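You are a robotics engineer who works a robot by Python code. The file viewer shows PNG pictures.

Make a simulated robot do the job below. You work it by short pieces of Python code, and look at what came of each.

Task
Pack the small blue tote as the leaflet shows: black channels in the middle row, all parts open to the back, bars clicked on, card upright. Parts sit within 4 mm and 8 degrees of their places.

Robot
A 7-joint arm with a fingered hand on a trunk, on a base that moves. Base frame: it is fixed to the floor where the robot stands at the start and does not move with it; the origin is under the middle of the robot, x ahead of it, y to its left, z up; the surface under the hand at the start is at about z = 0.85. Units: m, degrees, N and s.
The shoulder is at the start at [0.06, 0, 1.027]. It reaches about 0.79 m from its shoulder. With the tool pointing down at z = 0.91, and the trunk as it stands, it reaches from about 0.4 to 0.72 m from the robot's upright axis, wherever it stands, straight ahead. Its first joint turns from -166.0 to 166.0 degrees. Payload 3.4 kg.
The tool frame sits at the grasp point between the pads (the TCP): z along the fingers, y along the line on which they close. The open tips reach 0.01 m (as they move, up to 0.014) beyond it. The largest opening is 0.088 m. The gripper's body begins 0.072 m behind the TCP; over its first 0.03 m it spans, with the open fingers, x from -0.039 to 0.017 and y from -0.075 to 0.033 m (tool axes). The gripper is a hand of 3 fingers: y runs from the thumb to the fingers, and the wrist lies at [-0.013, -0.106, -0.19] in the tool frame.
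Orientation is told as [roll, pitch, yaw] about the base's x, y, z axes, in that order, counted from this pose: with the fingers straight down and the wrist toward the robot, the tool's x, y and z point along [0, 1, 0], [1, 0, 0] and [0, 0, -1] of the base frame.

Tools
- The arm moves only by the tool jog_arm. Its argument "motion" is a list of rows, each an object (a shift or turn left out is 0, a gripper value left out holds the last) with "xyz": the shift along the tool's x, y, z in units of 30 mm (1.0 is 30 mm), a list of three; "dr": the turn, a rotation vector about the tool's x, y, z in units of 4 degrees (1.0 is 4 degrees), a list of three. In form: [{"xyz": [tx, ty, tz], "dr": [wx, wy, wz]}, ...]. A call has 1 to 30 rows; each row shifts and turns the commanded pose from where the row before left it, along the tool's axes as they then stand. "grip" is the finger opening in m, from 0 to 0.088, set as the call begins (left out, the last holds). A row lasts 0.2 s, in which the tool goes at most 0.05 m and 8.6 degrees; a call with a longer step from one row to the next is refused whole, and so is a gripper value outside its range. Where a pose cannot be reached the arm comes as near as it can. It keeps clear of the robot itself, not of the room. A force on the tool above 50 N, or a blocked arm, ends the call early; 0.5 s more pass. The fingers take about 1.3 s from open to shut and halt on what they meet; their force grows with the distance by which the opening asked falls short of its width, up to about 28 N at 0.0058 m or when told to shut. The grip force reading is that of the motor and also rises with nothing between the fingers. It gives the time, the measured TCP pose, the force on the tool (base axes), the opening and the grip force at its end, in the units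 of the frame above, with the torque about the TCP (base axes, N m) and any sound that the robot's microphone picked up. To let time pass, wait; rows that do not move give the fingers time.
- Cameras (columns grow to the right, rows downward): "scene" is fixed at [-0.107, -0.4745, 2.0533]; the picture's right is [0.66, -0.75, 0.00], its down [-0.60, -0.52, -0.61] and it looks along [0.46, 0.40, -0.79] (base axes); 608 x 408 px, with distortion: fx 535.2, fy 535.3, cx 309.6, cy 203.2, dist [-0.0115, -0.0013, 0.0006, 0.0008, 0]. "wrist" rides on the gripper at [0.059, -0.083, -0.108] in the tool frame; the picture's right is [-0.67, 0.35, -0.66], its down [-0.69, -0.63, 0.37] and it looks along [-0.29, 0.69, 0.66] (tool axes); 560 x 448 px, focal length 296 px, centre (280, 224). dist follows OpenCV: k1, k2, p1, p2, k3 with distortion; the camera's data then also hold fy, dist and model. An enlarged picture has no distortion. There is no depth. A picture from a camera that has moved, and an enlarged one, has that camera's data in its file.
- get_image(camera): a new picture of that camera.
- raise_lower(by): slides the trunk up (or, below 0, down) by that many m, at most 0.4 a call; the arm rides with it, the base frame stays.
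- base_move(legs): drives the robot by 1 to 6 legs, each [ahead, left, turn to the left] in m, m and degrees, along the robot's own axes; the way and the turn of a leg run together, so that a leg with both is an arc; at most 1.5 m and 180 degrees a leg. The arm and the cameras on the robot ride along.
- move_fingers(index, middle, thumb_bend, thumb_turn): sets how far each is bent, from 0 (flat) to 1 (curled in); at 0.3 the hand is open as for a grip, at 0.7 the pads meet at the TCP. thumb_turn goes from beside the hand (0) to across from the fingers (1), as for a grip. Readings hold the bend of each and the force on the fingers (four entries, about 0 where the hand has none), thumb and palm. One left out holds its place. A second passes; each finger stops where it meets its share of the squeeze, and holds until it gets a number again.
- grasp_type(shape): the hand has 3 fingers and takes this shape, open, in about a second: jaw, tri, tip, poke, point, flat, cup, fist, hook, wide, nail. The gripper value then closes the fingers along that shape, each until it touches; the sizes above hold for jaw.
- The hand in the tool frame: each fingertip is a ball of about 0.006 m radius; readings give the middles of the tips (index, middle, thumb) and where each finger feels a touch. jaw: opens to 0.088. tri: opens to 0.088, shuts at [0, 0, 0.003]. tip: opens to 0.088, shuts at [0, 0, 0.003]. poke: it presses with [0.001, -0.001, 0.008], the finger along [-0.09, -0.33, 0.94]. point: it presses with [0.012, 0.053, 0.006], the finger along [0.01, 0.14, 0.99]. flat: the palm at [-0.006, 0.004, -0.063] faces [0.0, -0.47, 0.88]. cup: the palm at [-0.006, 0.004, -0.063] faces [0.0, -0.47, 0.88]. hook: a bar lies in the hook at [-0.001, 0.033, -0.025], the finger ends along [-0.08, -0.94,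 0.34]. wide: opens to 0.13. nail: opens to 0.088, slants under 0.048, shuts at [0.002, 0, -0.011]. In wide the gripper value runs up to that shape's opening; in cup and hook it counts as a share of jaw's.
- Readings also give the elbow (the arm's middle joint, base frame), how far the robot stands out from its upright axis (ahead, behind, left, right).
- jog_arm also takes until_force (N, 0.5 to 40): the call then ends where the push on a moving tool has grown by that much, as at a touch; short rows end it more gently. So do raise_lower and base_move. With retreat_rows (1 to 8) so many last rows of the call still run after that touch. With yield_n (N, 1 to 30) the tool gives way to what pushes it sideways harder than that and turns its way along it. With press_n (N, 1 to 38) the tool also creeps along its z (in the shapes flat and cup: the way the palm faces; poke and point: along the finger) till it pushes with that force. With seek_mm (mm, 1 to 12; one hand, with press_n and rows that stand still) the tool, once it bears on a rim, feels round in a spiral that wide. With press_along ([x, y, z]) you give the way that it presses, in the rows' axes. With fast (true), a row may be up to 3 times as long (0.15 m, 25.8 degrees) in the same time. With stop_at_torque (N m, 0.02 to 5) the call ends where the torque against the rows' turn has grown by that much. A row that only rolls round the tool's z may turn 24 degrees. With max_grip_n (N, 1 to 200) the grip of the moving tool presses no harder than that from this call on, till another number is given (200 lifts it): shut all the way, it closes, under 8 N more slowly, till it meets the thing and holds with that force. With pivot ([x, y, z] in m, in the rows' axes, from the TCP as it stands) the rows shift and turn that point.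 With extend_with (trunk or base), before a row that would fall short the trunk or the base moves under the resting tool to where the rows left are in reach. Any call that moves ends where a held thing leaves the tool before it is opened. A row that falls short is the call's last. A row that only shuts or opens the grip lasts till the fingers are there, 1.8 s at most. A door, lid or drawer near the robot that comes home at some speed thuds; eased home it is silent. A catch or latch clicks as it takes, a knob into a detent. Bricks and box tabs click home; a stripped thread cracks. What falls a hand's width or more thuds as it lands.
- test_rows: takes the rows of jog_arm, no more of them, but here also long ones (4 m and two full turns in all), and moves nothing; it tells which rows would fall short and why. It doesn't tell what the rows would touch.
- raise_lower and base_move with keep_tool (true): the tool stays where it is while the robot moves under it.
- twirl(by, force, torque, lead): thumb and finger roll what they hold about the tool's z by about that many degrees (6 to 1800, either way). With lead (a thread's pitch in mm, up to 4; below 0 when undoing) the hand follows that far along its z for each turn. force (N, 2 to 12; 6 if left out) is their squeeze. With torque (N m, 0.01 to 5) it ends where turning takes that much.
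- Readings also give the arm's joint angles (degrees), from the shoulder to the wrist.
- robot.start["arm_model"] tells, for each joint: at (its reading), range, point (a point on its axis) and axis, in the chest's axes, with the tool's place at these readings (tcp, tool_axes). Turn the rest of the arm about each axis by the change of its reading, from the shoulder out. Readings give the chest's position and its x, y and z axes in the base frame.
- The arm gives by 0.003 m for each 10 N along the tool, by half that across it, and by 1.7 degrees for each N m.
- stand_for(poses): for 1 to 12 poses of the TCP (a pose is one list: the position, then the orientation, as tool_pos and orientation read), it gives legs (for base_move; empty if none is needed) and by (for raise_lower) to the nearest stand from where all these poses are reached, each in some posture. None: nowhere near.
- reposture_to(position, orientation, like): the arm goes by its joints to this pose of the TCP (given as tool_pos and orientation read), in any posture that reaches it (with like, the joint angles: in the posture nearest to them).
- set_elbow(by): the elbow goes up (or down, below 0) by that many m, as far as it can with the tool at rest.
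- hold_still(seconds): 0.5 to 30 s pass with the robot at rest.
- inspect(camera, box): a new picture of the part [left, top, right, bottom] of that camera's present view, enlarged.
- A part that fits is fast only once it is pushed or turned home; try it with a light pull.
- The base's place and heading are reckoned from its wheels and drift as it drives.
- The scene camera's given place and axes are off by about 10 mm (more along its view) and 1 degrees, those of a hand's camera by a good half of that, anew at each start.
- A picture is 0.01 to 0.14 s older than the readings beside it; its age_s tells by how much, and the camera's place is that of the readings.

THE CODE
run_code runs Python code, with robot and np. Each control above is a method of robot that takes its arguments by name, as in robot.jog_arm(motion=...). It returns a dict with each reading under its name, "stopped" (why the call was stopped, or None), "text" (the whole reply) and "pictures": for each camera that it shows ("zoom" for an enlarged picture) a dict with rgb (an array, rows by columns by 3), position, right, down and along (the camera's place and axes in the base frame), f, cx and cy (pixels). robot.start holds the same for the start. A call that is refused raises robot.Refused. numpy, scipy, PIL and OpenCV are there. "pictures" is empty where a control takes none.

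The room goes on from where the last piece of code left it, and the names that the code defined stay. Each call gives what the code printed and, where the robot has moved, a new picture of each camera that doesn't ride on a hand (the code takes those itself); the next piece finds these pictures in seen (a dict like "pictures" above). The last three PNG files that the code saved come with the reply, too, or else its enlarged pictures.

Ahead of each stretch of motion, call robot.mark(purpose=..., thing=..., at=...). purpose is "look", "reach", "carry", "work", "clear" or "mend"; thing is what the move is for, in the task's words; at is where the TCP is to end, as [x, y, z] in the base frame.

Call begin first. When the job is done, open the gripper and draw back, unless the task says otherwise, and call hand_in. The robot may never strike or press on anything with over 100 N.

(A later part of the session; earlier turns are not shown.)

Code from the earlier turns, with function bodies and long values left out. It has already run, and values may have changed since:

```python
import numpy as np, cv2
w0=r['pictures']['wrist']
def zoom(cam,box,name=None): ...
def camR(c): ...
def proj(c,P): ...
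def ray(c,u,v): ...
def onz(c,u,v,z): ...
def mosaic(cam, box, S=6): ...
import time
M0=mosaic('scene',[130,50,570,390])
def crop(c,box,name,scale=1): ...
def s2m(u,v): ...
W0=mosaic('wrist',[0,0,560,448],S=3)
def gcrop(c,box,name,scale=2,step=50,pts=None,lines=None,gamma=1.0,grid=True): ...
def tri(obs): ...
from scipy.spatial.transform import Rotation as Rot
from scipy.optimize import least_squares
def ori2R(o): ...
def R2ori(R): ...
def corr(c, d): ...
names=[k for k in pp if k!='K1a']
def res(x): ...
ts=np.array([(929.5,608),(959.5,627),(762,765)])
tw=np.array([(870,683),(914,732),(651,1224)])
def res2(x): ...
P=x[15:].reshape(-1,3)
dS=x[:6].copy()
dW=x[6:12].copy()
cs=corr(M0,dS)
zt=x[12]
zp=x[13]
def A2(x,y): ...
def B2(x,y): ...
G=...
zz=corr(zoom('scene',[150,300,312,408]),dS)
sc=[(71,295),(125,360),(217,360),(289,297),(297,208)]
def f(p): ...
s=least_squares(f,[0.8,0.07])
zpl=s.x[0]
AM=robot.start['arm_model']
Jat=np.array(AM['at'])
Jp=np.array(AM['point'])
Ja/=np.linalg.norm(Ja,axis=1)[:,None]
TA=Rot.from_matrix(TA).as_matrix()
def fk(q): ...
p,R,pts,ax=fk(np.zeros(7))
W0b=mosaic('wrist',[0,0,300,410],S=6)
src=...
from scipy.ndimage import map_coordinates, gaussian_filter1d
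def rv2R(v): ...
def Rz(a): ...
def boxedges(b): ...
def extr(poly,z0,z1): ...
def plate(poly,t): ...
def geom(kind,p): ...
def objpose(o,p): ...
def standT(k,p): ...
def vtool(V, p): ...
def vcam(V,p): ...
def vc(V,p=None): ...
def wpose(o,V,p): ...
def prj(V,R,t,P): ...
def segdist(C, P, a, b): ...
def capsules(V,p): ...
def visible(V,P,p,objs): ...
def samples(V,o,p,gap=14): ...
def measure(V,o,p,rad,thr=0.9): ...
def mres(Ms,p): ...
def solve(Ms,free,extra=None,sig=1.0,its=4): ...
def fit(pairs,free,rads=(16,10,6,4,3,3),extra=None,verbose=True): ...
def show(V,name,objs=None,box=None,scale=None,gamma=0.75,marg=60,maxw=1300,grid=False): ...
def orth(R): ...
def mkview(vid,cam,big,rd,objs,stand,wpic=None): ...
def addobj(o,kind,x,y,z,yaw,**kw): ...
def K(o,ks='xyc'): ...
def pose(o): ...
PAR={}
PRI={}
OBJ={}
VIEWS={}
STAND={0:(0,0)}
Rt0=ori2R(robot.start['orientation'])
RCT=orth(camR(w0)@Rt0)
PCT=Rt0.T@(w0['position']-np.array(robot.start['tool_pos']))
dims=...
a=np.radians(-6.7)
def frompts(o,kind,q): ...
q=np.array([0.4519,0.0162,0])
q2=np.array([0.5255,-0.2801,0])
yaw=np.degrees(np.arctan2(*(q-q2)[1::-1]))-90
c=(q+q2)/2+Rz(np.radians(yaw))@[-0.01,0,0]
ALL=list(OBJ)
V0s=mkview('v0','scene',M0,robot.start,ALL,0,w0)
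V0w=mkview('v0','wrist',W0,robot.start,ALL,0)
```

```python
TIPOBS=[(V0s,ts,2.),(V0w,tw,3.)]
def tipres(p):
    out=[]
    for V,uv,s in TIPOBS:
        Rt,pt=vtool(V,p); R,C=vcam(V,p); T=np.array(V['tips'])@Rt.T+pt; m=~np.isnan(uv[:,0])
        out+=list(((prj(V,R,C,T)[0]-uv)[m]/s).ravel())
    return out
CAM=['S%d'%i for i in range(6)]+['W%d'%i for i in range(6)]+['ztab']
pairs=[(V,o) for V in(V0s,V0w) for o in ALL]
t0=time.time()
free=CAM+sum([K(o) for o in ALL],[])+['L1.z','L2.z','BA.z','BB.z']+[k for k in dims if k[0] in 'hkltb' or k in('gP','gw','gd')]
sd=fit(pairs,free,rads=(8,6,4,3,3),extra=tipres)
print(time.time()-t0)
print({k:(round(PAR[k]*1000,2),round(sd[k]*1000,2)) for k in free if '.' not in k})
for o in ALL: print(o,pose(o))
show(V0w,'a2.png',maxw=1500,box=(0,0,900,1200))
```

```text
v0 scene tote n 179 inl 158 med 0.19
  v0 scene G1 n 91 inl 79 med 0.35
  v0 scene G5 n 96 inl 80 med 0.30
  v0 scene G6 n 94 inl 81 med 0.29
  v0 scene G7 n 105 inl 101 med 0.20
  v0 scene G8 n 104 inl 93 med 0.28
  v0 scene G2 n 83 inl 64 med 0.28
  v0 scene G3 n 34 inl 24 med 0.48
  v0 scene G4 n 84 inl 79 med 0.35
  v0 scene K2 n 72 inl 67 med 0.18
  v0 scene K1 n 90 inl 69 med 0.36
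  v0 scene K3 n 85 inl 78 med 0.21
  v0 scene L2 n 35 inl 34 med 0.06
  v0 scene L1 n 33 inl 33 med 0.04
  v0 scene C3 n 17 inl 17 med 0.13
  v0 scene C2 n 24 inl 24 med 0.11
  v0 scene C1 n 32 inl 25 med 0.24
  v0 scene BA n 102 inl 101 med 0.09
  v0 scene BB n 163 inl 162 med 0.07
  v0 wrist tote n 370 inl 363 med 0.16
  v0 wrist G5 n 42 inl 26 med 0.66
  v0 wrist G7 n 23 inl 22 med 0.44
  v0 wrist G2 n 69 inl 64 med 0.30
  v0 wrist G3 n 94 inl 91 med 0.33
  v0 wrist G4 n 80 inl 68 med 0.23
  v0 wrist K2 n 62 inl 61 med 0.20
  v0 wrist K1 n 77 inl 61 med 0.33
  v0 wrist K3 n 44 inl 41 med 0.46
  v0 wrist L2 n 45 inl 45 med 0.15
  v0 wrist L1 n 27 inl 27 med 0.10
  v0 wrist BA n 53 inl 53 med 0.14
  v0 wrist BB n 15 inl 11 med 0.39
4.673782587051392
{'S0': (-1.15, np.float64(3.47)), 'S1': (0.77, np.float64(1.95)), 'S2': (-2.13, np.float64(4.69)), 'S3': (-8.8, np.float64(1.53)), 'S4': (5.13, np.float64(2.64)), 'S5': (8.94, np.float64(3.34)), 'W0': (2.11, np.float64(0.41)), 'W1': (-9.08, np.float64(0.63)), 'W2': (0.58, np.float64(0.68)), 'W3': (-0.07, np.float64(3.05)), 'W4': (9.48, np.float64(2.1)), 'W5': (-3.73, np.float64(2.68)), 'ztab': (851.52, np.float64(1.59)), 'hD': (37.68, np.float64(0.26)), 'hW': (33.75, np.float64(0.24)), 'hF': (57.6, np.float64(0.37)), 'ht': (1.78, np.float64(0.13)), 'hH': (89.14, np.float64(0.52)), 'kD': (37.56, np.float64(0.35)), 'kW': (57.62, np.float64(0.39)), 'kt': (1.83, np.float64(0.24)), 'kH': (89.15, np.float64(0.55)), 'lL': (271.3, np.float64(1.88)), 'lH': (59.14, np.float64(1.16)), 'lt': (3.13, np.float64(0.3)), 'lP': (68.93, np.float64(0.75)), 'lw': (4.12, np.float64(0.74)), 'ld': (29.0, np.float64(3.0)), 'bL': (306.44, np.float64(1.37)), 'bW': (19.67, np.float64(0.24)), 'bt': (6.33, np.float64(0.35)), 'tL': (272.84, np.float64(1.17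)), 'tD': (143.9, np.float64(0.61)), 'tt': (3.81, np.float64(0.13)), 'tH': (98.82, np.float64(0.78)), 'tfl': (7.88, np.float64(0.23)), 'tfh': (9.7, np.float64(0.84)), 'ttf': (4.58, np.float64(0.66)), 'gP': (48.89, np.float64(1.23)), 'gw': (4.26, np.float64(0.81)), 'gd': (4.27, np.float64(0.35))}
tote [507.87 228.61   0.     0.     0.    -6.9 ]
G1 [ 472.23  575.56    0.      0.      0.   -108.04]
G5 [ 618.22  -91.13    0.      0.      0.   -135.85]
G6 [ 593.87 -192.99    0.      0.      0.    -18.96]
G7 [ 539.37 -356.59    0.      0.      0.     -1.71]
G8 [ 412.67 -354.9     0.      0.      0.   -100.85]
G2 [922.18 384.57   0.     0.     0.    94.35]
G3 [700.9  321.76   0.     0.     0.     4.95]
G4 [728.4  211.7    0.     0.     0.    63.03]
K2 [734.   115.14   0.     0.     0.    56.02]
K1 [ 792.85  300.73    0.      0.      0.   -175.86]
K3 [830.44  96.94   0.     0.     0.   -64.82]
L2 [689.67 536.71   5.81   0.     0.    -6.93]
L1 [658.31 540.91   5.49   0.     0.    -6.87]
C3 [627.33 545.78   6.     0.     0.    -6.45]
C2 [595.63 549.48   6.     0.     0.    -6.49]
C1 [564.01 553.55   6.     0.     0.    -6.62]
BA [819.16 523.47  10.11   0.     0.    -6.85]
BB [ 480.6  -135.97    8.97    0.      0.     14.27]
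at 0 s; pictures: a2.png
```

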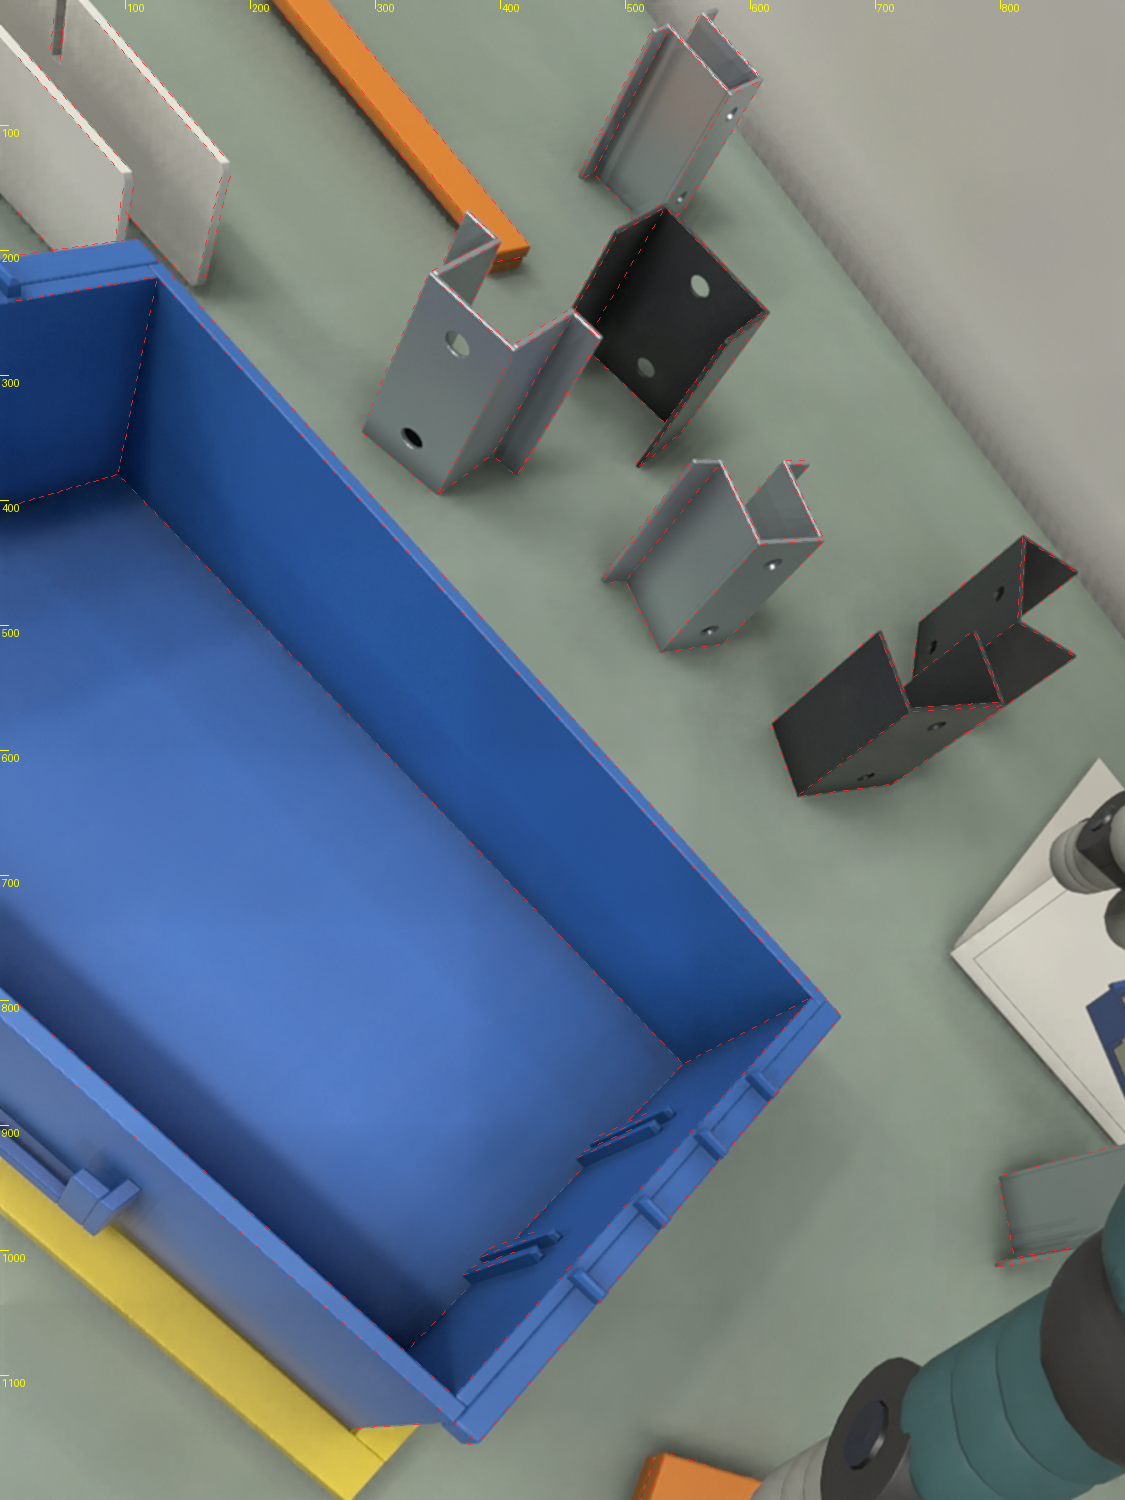

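```python
TY=np.radians(-6.9)
def uv2w(u,v,z=0): return Rz(TY)@np.array([u,v,z])
def w2uv(p): return Rz(TY).T@np.array(p)
def brief(r):
    for k in('stopped','time_s','tool_pos','orientation','force','ft_torque','gripper_width','grip_force','finger forces','fingertips','joint angles','robot x, y, heading','chest position'):
        print(k,r.get(k),end='; ')
    ex=[k for k in r if k not in robot.start]; print({k:r[k] for k in ex})
robot.mark(purpose='reach',thing='long divider',at=[0.58,0.515,1.146])
RD=robot.base_move(legs=[[0.098,0.465,-6.8]])
print(RD['text'])
```

```text
time_s: 3.1
tool_pos: [0.5774, 0.5212, 1.145]
orientation: [0.0, 0.0, -6.6]
force: [-0.6, -0.4, 0.2]
ft_torque: [0.03, 0.01, -0.02]
gripper_width: 0.0878
grip_force: 0.1
shape: jaw
bend: [0.3, 0.3, 0.3, 0.97]
finger forces: [0.1, 0.1, 0.1, 0.1, 0.0, 0.0]
fingertips: [[0.0052, 0.0491, 0.0026], [-0.0092, 0.0502, 0.003], [-0.0003, -0.0505, 0.0002]]
joint angles: [-14.4, -10.5, 4.0, 98.2, -12.4, 57.3, 22.1]
elbow: [0.1708, 0.4576, 1.288]
trunk travel left (down, up): [-0.5, 0.09]
robot x, y, heading: [0.1268, 0.4661, -6.5]
stands out: [0.509, 0.261, 0.264, 0.262]
chest position: [0.1237, 0.4645, 1.0263]
chest axes: [[0.9933, -0.1156, 0.0005], [0.1156, 0.9933, -0.0008], [-0.0004, 0.0008, 1.0]]
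at 3 s; pictures: scene
```

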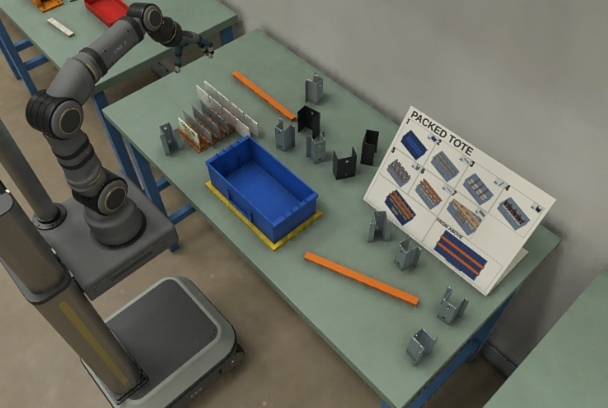

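```python
def snap(vid,objs,stand,sbox=None,wS=3,wbox=(0,0,560,448),sS=6):
    out=[]
    w=robot.get_image(camera='wrist')['pictures']['wrist']
    if wS: out.append(mkview(vid,'wrist',mosaic('wrist',list(wbox),S=wS),RD,objs,stand))
    if sbox is not None: out.append(mkview(vid,'scene',mosaic('scene',list(sbox),S=sS),RD,objs,stand,w))
    return out
def newstand(k):
    STAND[k]=tuple(RD['robot x, y, heading'][:2])
    for s,sg in(('x',.02),('y',.02),('z',.0005),('c',.03)):
        PAR['s%d.%s'%(k,s)]=0.; PRI['s%d.%s'%(k,s)]=(0,sg)
newstand(1); ST=1
V1w,V1s=snap('v1',ALL,1,sbox=(140,0,400,260))
show(V1w,'a1.png',box=(0,0,1680,1344),maxw=1680); show(V1s,'a2.png',box=(0,0,1560,1560),maxw=1560)
print(robot.get_image(camera='wrist').keys())
```

```text
dict_keys(['stopped', 'text', 'taken', 'pictures'])
at 3 s; pictures: a1.png, a2.png
```

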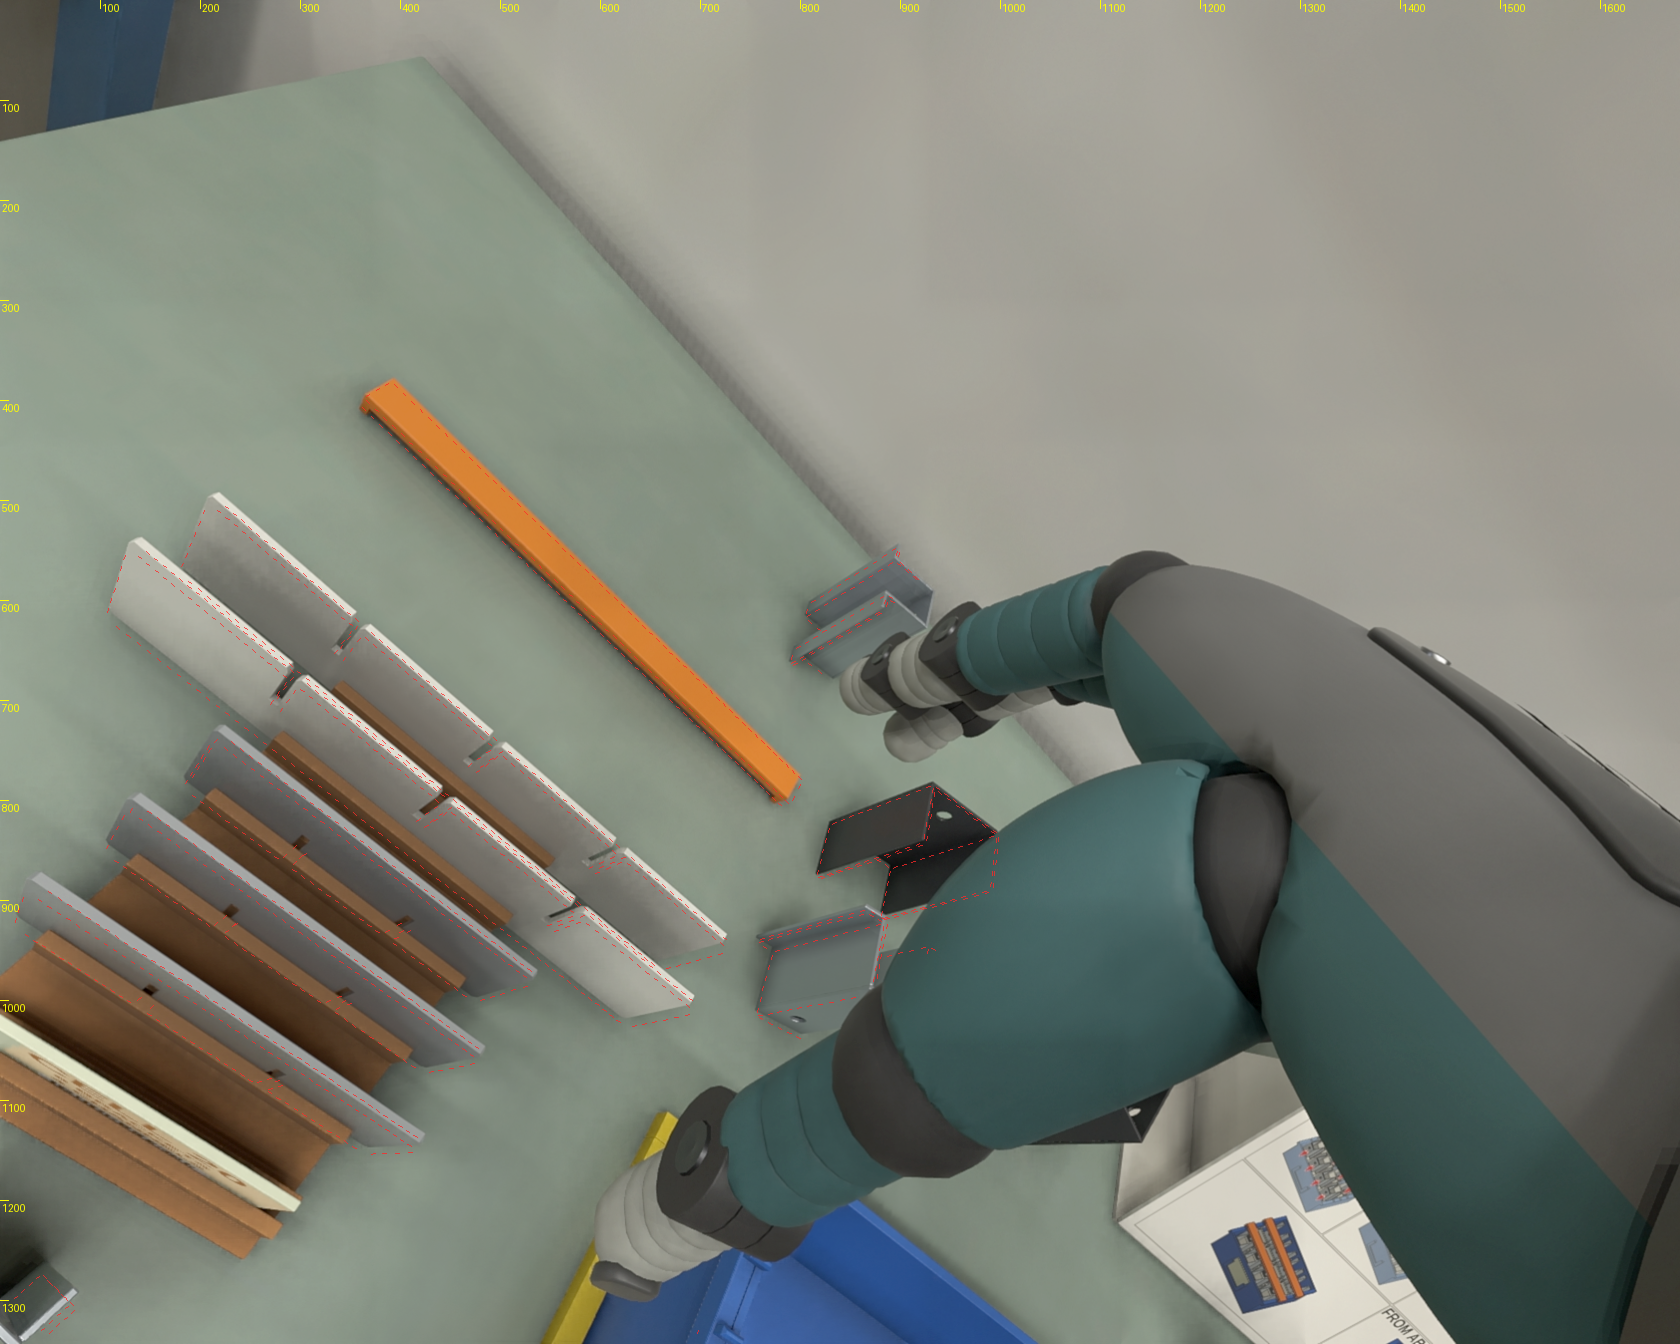

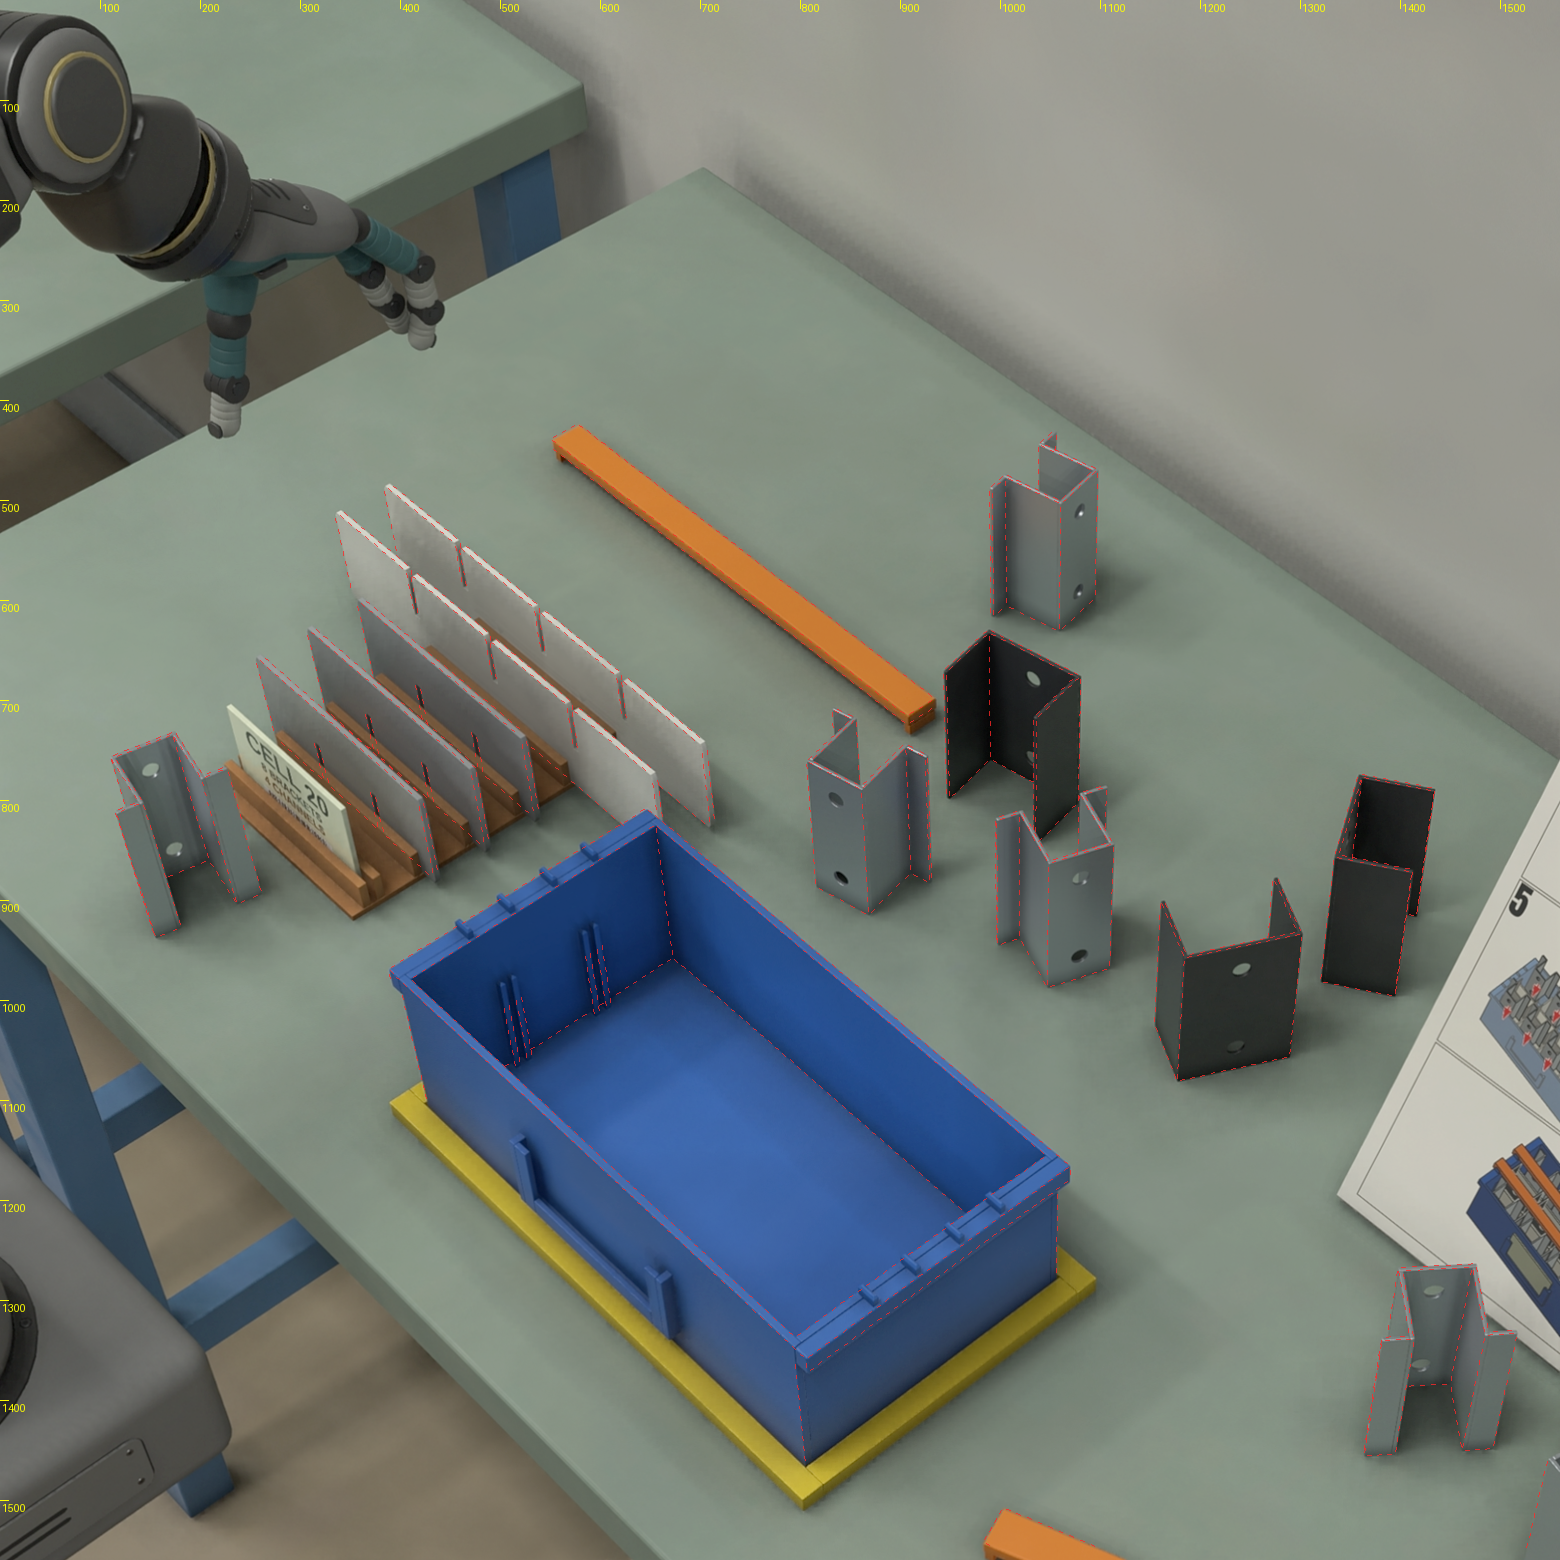

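```python
V1s['objs']=V1w['objs']=ALL
sd=fit([(V1w,o) for o in('L1','L2','BA','G2','G3','K1','C1','C2','C3','tote')],['s1.x','s1.y','s1.c'],rads=(16,12,8,5),verbose=False)
gcrop(V1s,(180,300,480,480),'a3.png',4,pts=proj(vc(V1s),np.array(V1s['tips'])@vtool(V1s,PAR)[0].T+vtool(V1s,PAR)[1]))
print([PAR[k] for k in('s1.x','s1.y','s1.c')])
for o in('K2','K3','G4'): print(o,proj(vc(V1w),objpose(o,PAR)[1]+[0,0,.045]))
print(w2uv(onz(vc(V0s),1493/.625,757/.625,PAR['ztab'])),w2uv(onz(vc(V0w),878,607,PAR['ztab'])),w2uv(onz(vc(V0w),761,764,PAR['ztab'])),w2uv(onz(vc(V0s),2139,1476,PAR['ztab'])),w2uv(onz(vc(V0s),2592,1138,PAR['ztab'])))
gcrop(V1w,(950,950,1500,1344),'a1.png',2.5,gamma=0.7)
z=zoom('scene',[0,0,240,120],'a2.png')
```

```text
[-0.0025642408496599454, -0.004360995330762868, 0.0034740375664968908]
K2 [[1082.9127 1088.0339]]
K3 [[1109.9013  962.2263]]
G4 [[ 983.7189 1025.0444]]
[ 0.8813 -0.3203  0.8515] [0.878  0.097  0.8515] [0.6886 0.0928 0.8515] [ 0.694  -0.3235  0.8515] [ 0.9811 -0.3599  0.8515]
at 3 s; pictures: a3.png, a1.png, a2.png
```

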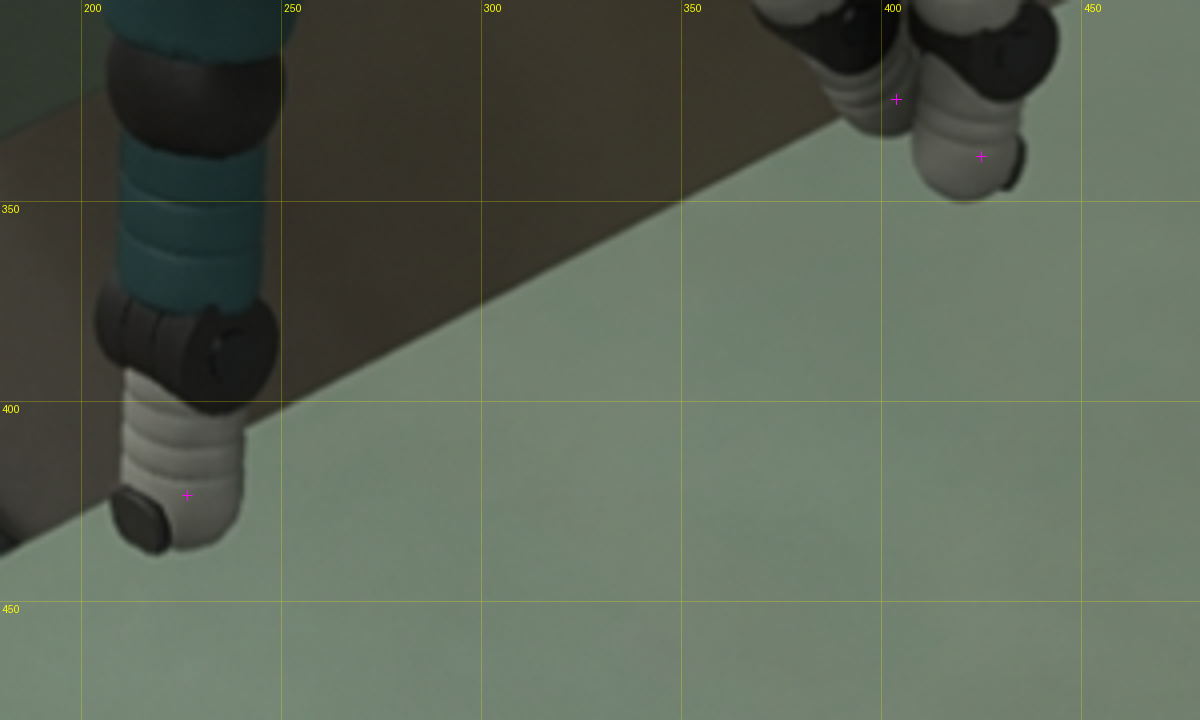

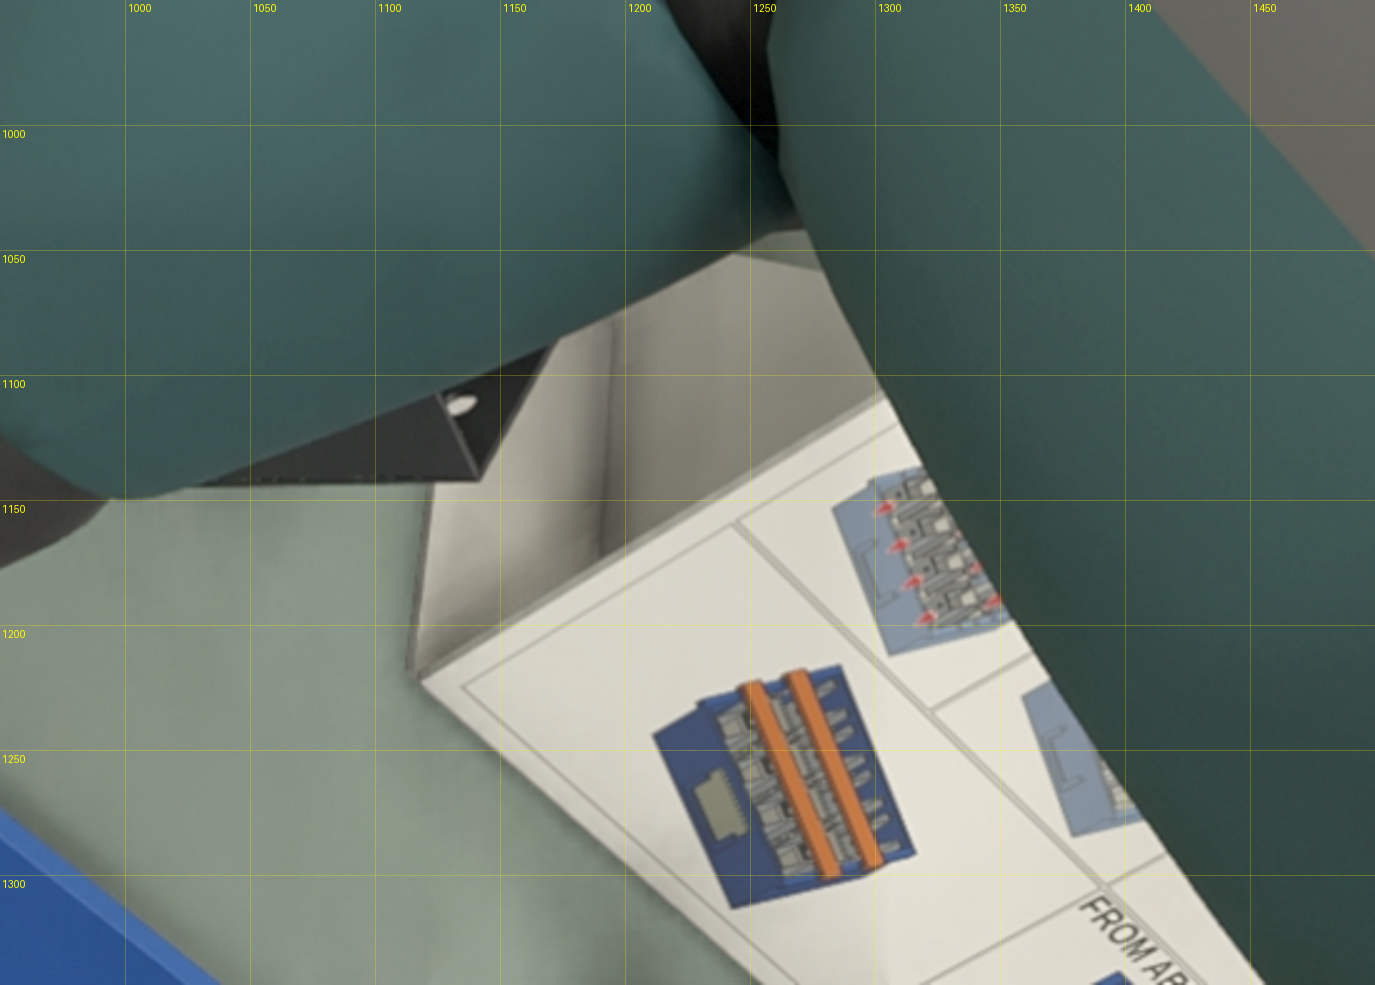

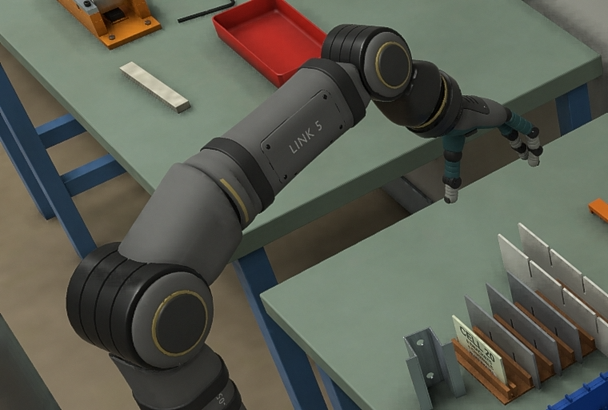

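```python
Mf=mosaic('scene',[0,0,608,408],S=3)
gcrop(Mf,(0,0,1824,1224),'a1.png',1,step=100,gamma=0.7,grid=False)
gcrop(W0,(950,1050,1680,1344),'a2.png',2,step=100,gamma=0.7,grid=False)
gcrop(W0,(750,380,1300,800),'a3.png',2.5,step=100,gamma=0.7,grid=False)
```

```text
at 3 s; pictures: a1.png, a2.png, a3.png
```

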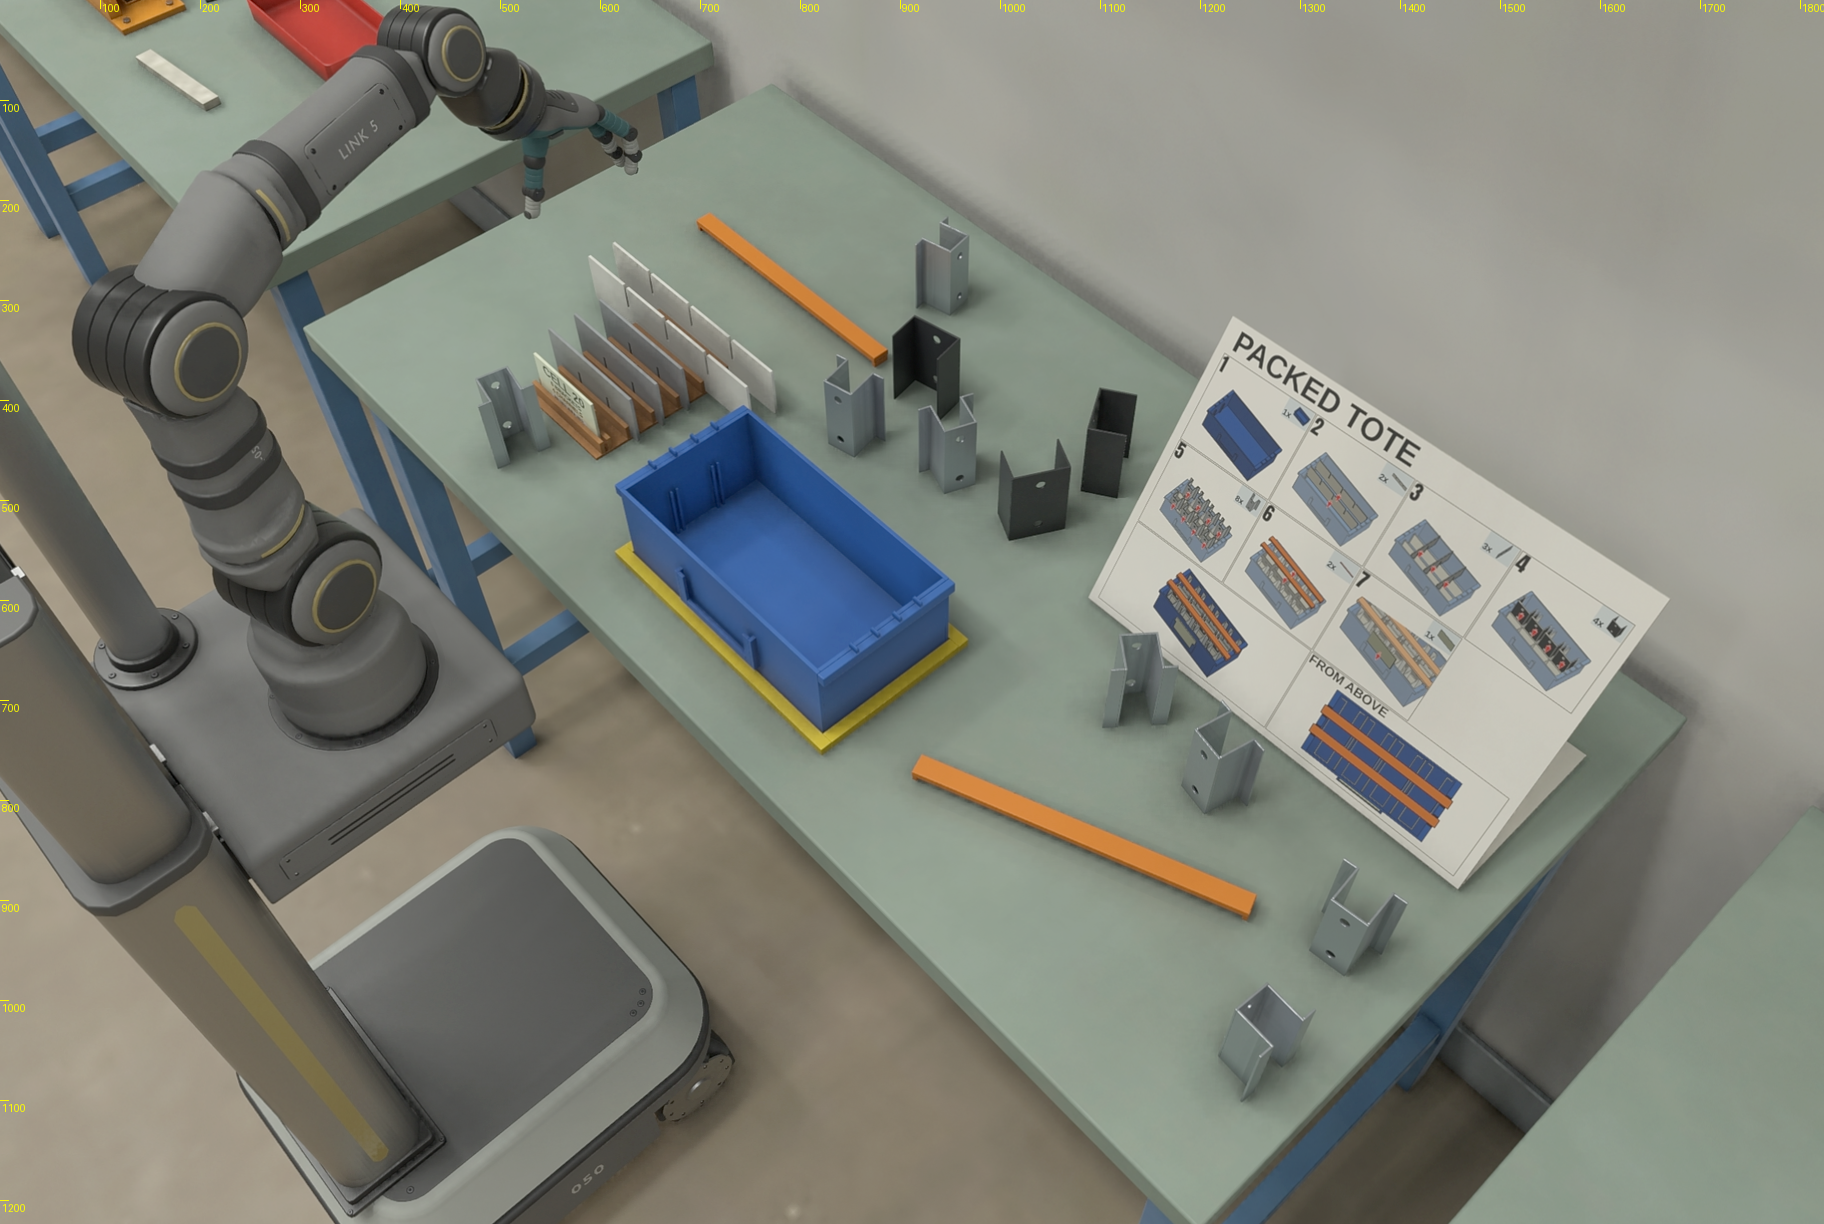

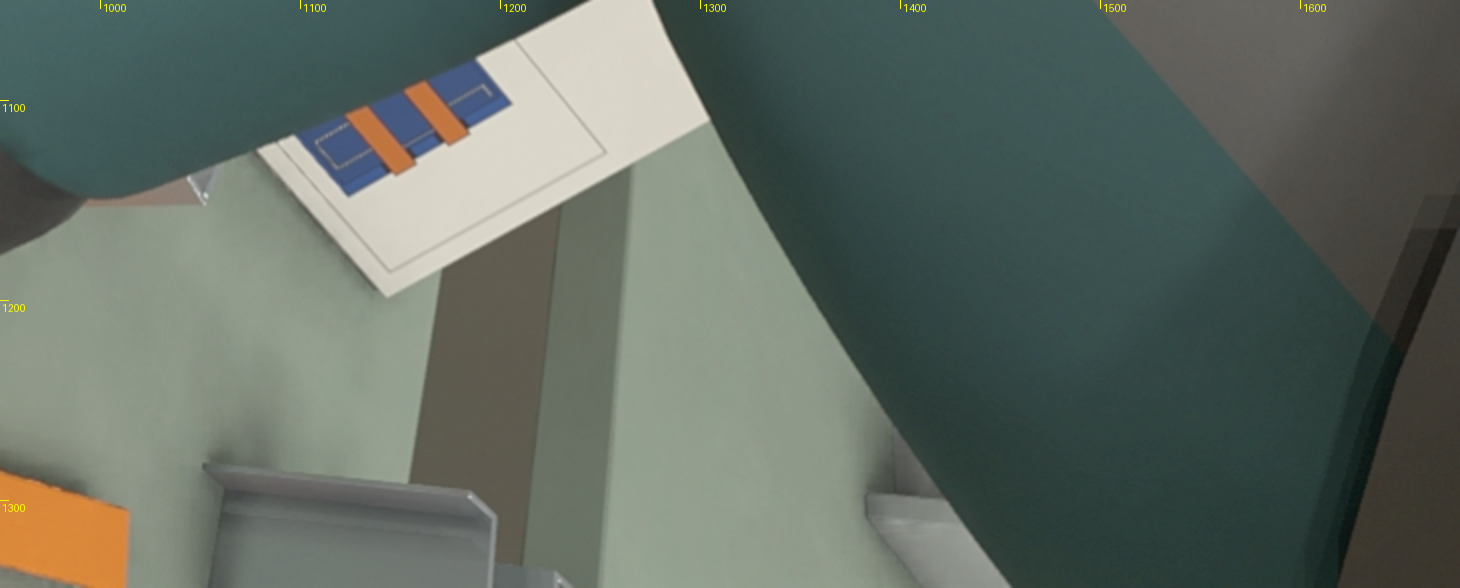

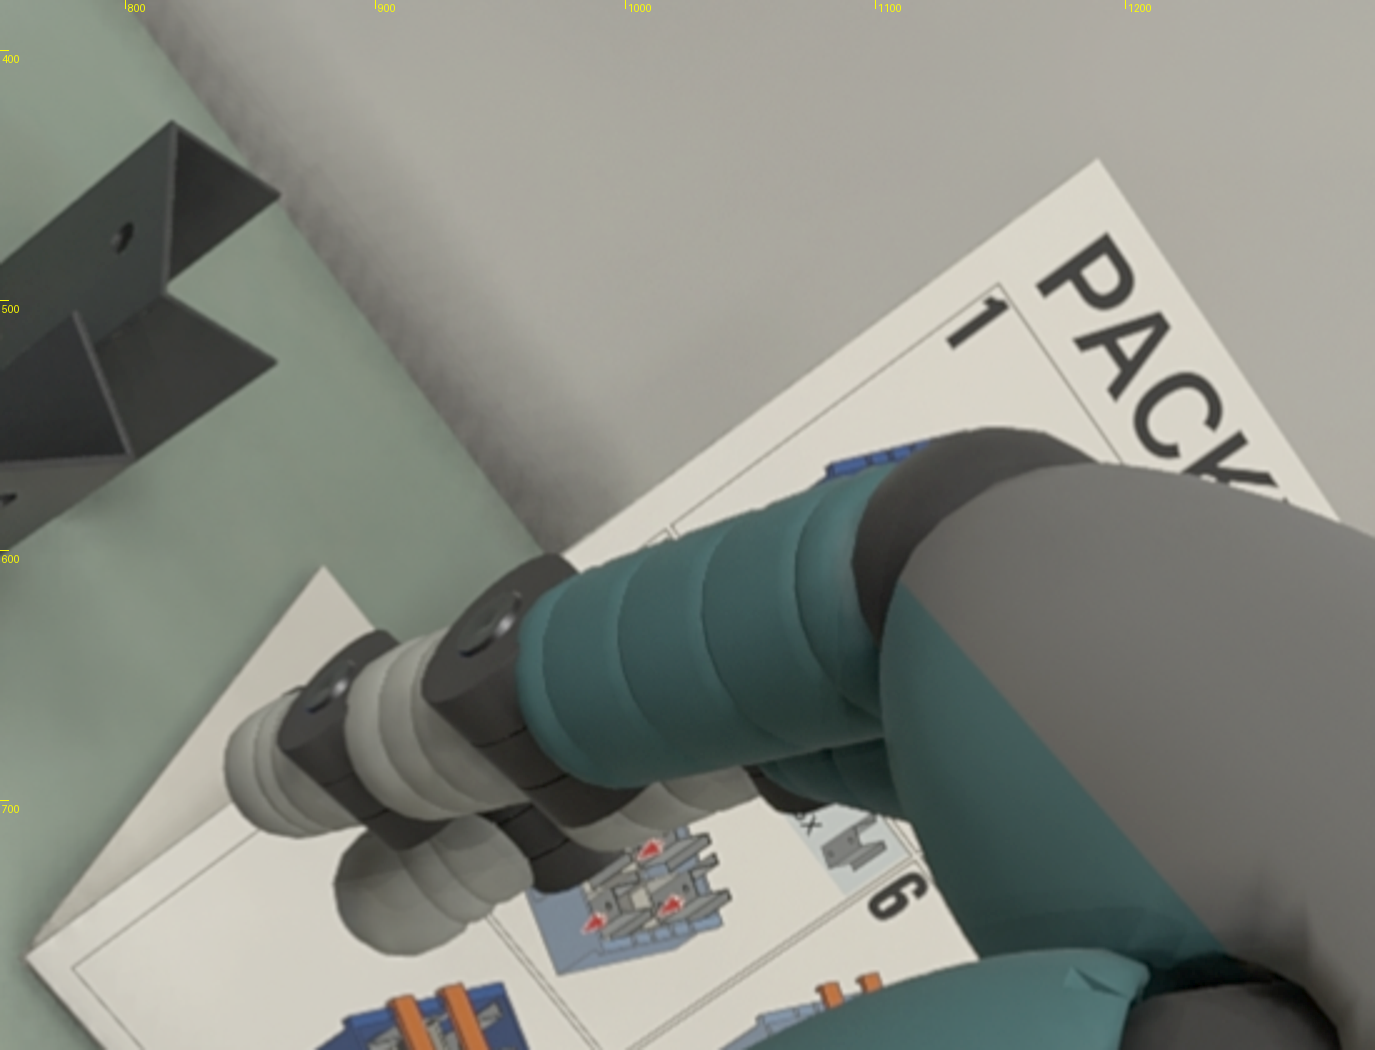

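```python
for p in[(1190,1170),(1195,1080),(1245,1051),(1278,1058),(1262,1043)]: print(w2uv(onz(vc(V1w),*p,0.853)))
a_,_=tri([(vc(V1w),299,1204),(vc(V1s),345,808)]); b_=onz(vc(V1s),230,705,a_[2]); print(a_,b_,np.linalg.norm(a_-b_))
PAR['dL']=np.linalg.norm(a_-b_); PAR['dH']=a_[2]-PAR['ztab']-0.006; PRI['dH']=(PAR['dH'],.01);PRI['dL']=(PAR['dL'],.005)
c=(a_+b_)/2; addobj('card','card',c[0],c[1],0.006,-6.9); ALL=list(OBJ)
for V in VIEWS.values(): V['objs']=list(ALL)
TIPOBS+=[(V1s,np.array([(400.5,320.5),(421.5,337),(225,422.5)]),2.)]
for o in('C1','C2','C3','L1','L2','card'): PRI[o+'.z']=(0.006,0.001)
pairs=[(V,o) for V in VIEWS.values() for o in ALL]
RACK=['L1','L2','C1','C2','C3','card']
free=CAM+['s1.x','s1.y','s1.c','s1.z']+sum([K(o) for o in ALL],[])+sum([K(o,'zb') for o in RACK],[])+['BA.z','BB.z']+[k for k in dims if k not in('gH',)]+['v1.%d'%i for i in range(6)]
for o in RACK: PRI[o+'.b']=(0,0.03)
sd=fit(pairs,free,rads=(8,6,4,3,3),extra=tipres,verbose=False)
def rep(free,sd): print({k:(round(PAR[k]*1000,2),round(float(sd[k])*1000,2)) for k in free if '.' not in k or k[0]=='s'})
rep(free,sd)
for o in ALL: print(o,pose(o))
print(np.round(tipres(PAR),1))
show(V1w,'a2.png',maxw=1500,box=(0,350,1000,1344))
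```

```text
[0.7635 0.0128 0.853 ]
[0.835  0.0148 0.853 ]
[ 0.9062 -0.0583  0.853 ]
[ 0.9342 -0.115   0.853 ]
[ 0.9318 -0.0865  0.853 ]
[0.5271 0.5068 0.9153] [0.5385 0.6056 0.9153] 0.09940402096928994
{'S0': (-2.11, 3.17), 'S1': (1.2, 1.32), 'S2': (-2.86, 4.1), 'S3': (-8.7, 0.99), 'S4': (5.96, 2.38), 'S5': (10.05, 3.07), 'W0': (2.15, 0.35), 'W1': (-9.21, 0.54), 'W2': (0.7, 0.59), 'W3': (-0.9, 2.7), 'W4': (9.5, 1.73), 'W5': (-3.27, 2.53), 'ztab': (850.6, 1.26), 's1.x': (-2.09, 1.65), 's1.y': (-2.57, 1.78), 's1.c': (2.02, 1.57), 's1.z': (0.29, 0.38), 'hD': (37.74, 0.22), 'hW': (33.77, 0.21), 'hF': (57.67, 0.31), 'ht': (1.78, 0.1), 'hH': (89.37, 0.41), 'kD': (37.65, 0.27), 'kW': (57.6, 0.31), 'kt': (1.76, 0.18), 'kH': (89.45, 0.43), 'lL': (271.44, 1.05), 'lH': (58.13, 0.88), 'lt': (3.21, 0.14), 'lP': (68.88, 0.34), 'lw': (3.8, 0.39), 'ld': (29.0, 3.0), 'cL': (142.04, 0.9), 'cH': (58.01, 0.93), 'ct': (3.11, 0.12), 'cP': (48.26, 0.96), 'cw': (4.18, 0.72), 'cd': (29.0, 3.0), 'dt': (2.98, 0.19), 'dL': (99.25, 1.71), 'dH': (57.66, 1.2), 'bL': (306.41, 1.17), 'bW': (19.7, 0.2), 'bt': (6.31, 0.28), 'tL': (273.01, 0.98), 'tD': (144.01, 0.53), 'tt': (3.82, 0.11), 'tH': (99.4, 0.6), 'tfl': (7.91, 0.19), 'tfh': (10.86, 0.52), 'ttf': (4.97, 0.53), 'gP': (49.01, 0.57), 'gw': (3.95, 0.6), 'gt': (2.82, 0.44), 'gd': (4.14, 0.29)}
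tote [508.09 228.57   0.     0.     0.    -6.95]
G1 [ 472.92  575.78    0.      0.      0.   -108.28]
G5 [ 618.25  -91.44    0.      0.      0.   -135.86]
G6 [ 593.81 -193.4     0.      0.      0.    -19.02]
G7 [ 539.05 -357.07    0.      0.      0.     -1.79]
G8 [ 412.19 -355.2     0.      0.      0.   -100.93]
G2 [923.36 384.45   0.     0.     0.    94.21]
G3 [701.67 321.77   0.     0.     0.     4.87]
G4 [729.06 211.51   0.     0.     0.    62.93]
K2 [734.52 114.85   0.     0.     0.    55.89]
K1 [ 793.59  300.53    0.      0.      0.   -175.92]
K3 [830.93  96.46   0.     0.     0.   -64.85]
L2 [690.36 537.9    5.36   0.     1.48  -6.91]
L1 [659.73 541.79   5.7    0.     0.25  -6.94]
C3 [627.43 545.7    5.67   0.     0.88  -6.91]
C2 [594.36 548.51   5.85   0.     2.02  -6.95]
C1 [566.59 554.75   5.72   0.    -1.5   -6.92]
BA [820.78 523.59   9.75   0.     0.    -6.92]
BB [ 480.38 -136.28    9.36    0.      0.     14.2 ]
card [533.47 557.55   6.06   0.    -0.28  -6.94]
[ 0.4  0.2  0.3 -0.7 -0.9 -1.2 -0.5  1.   0.1 -0.4 -0.   0.2  0.5  1.1  0.6 -0.1 -0.3 -0.6]
at 3 s; pictures: a2.png
```

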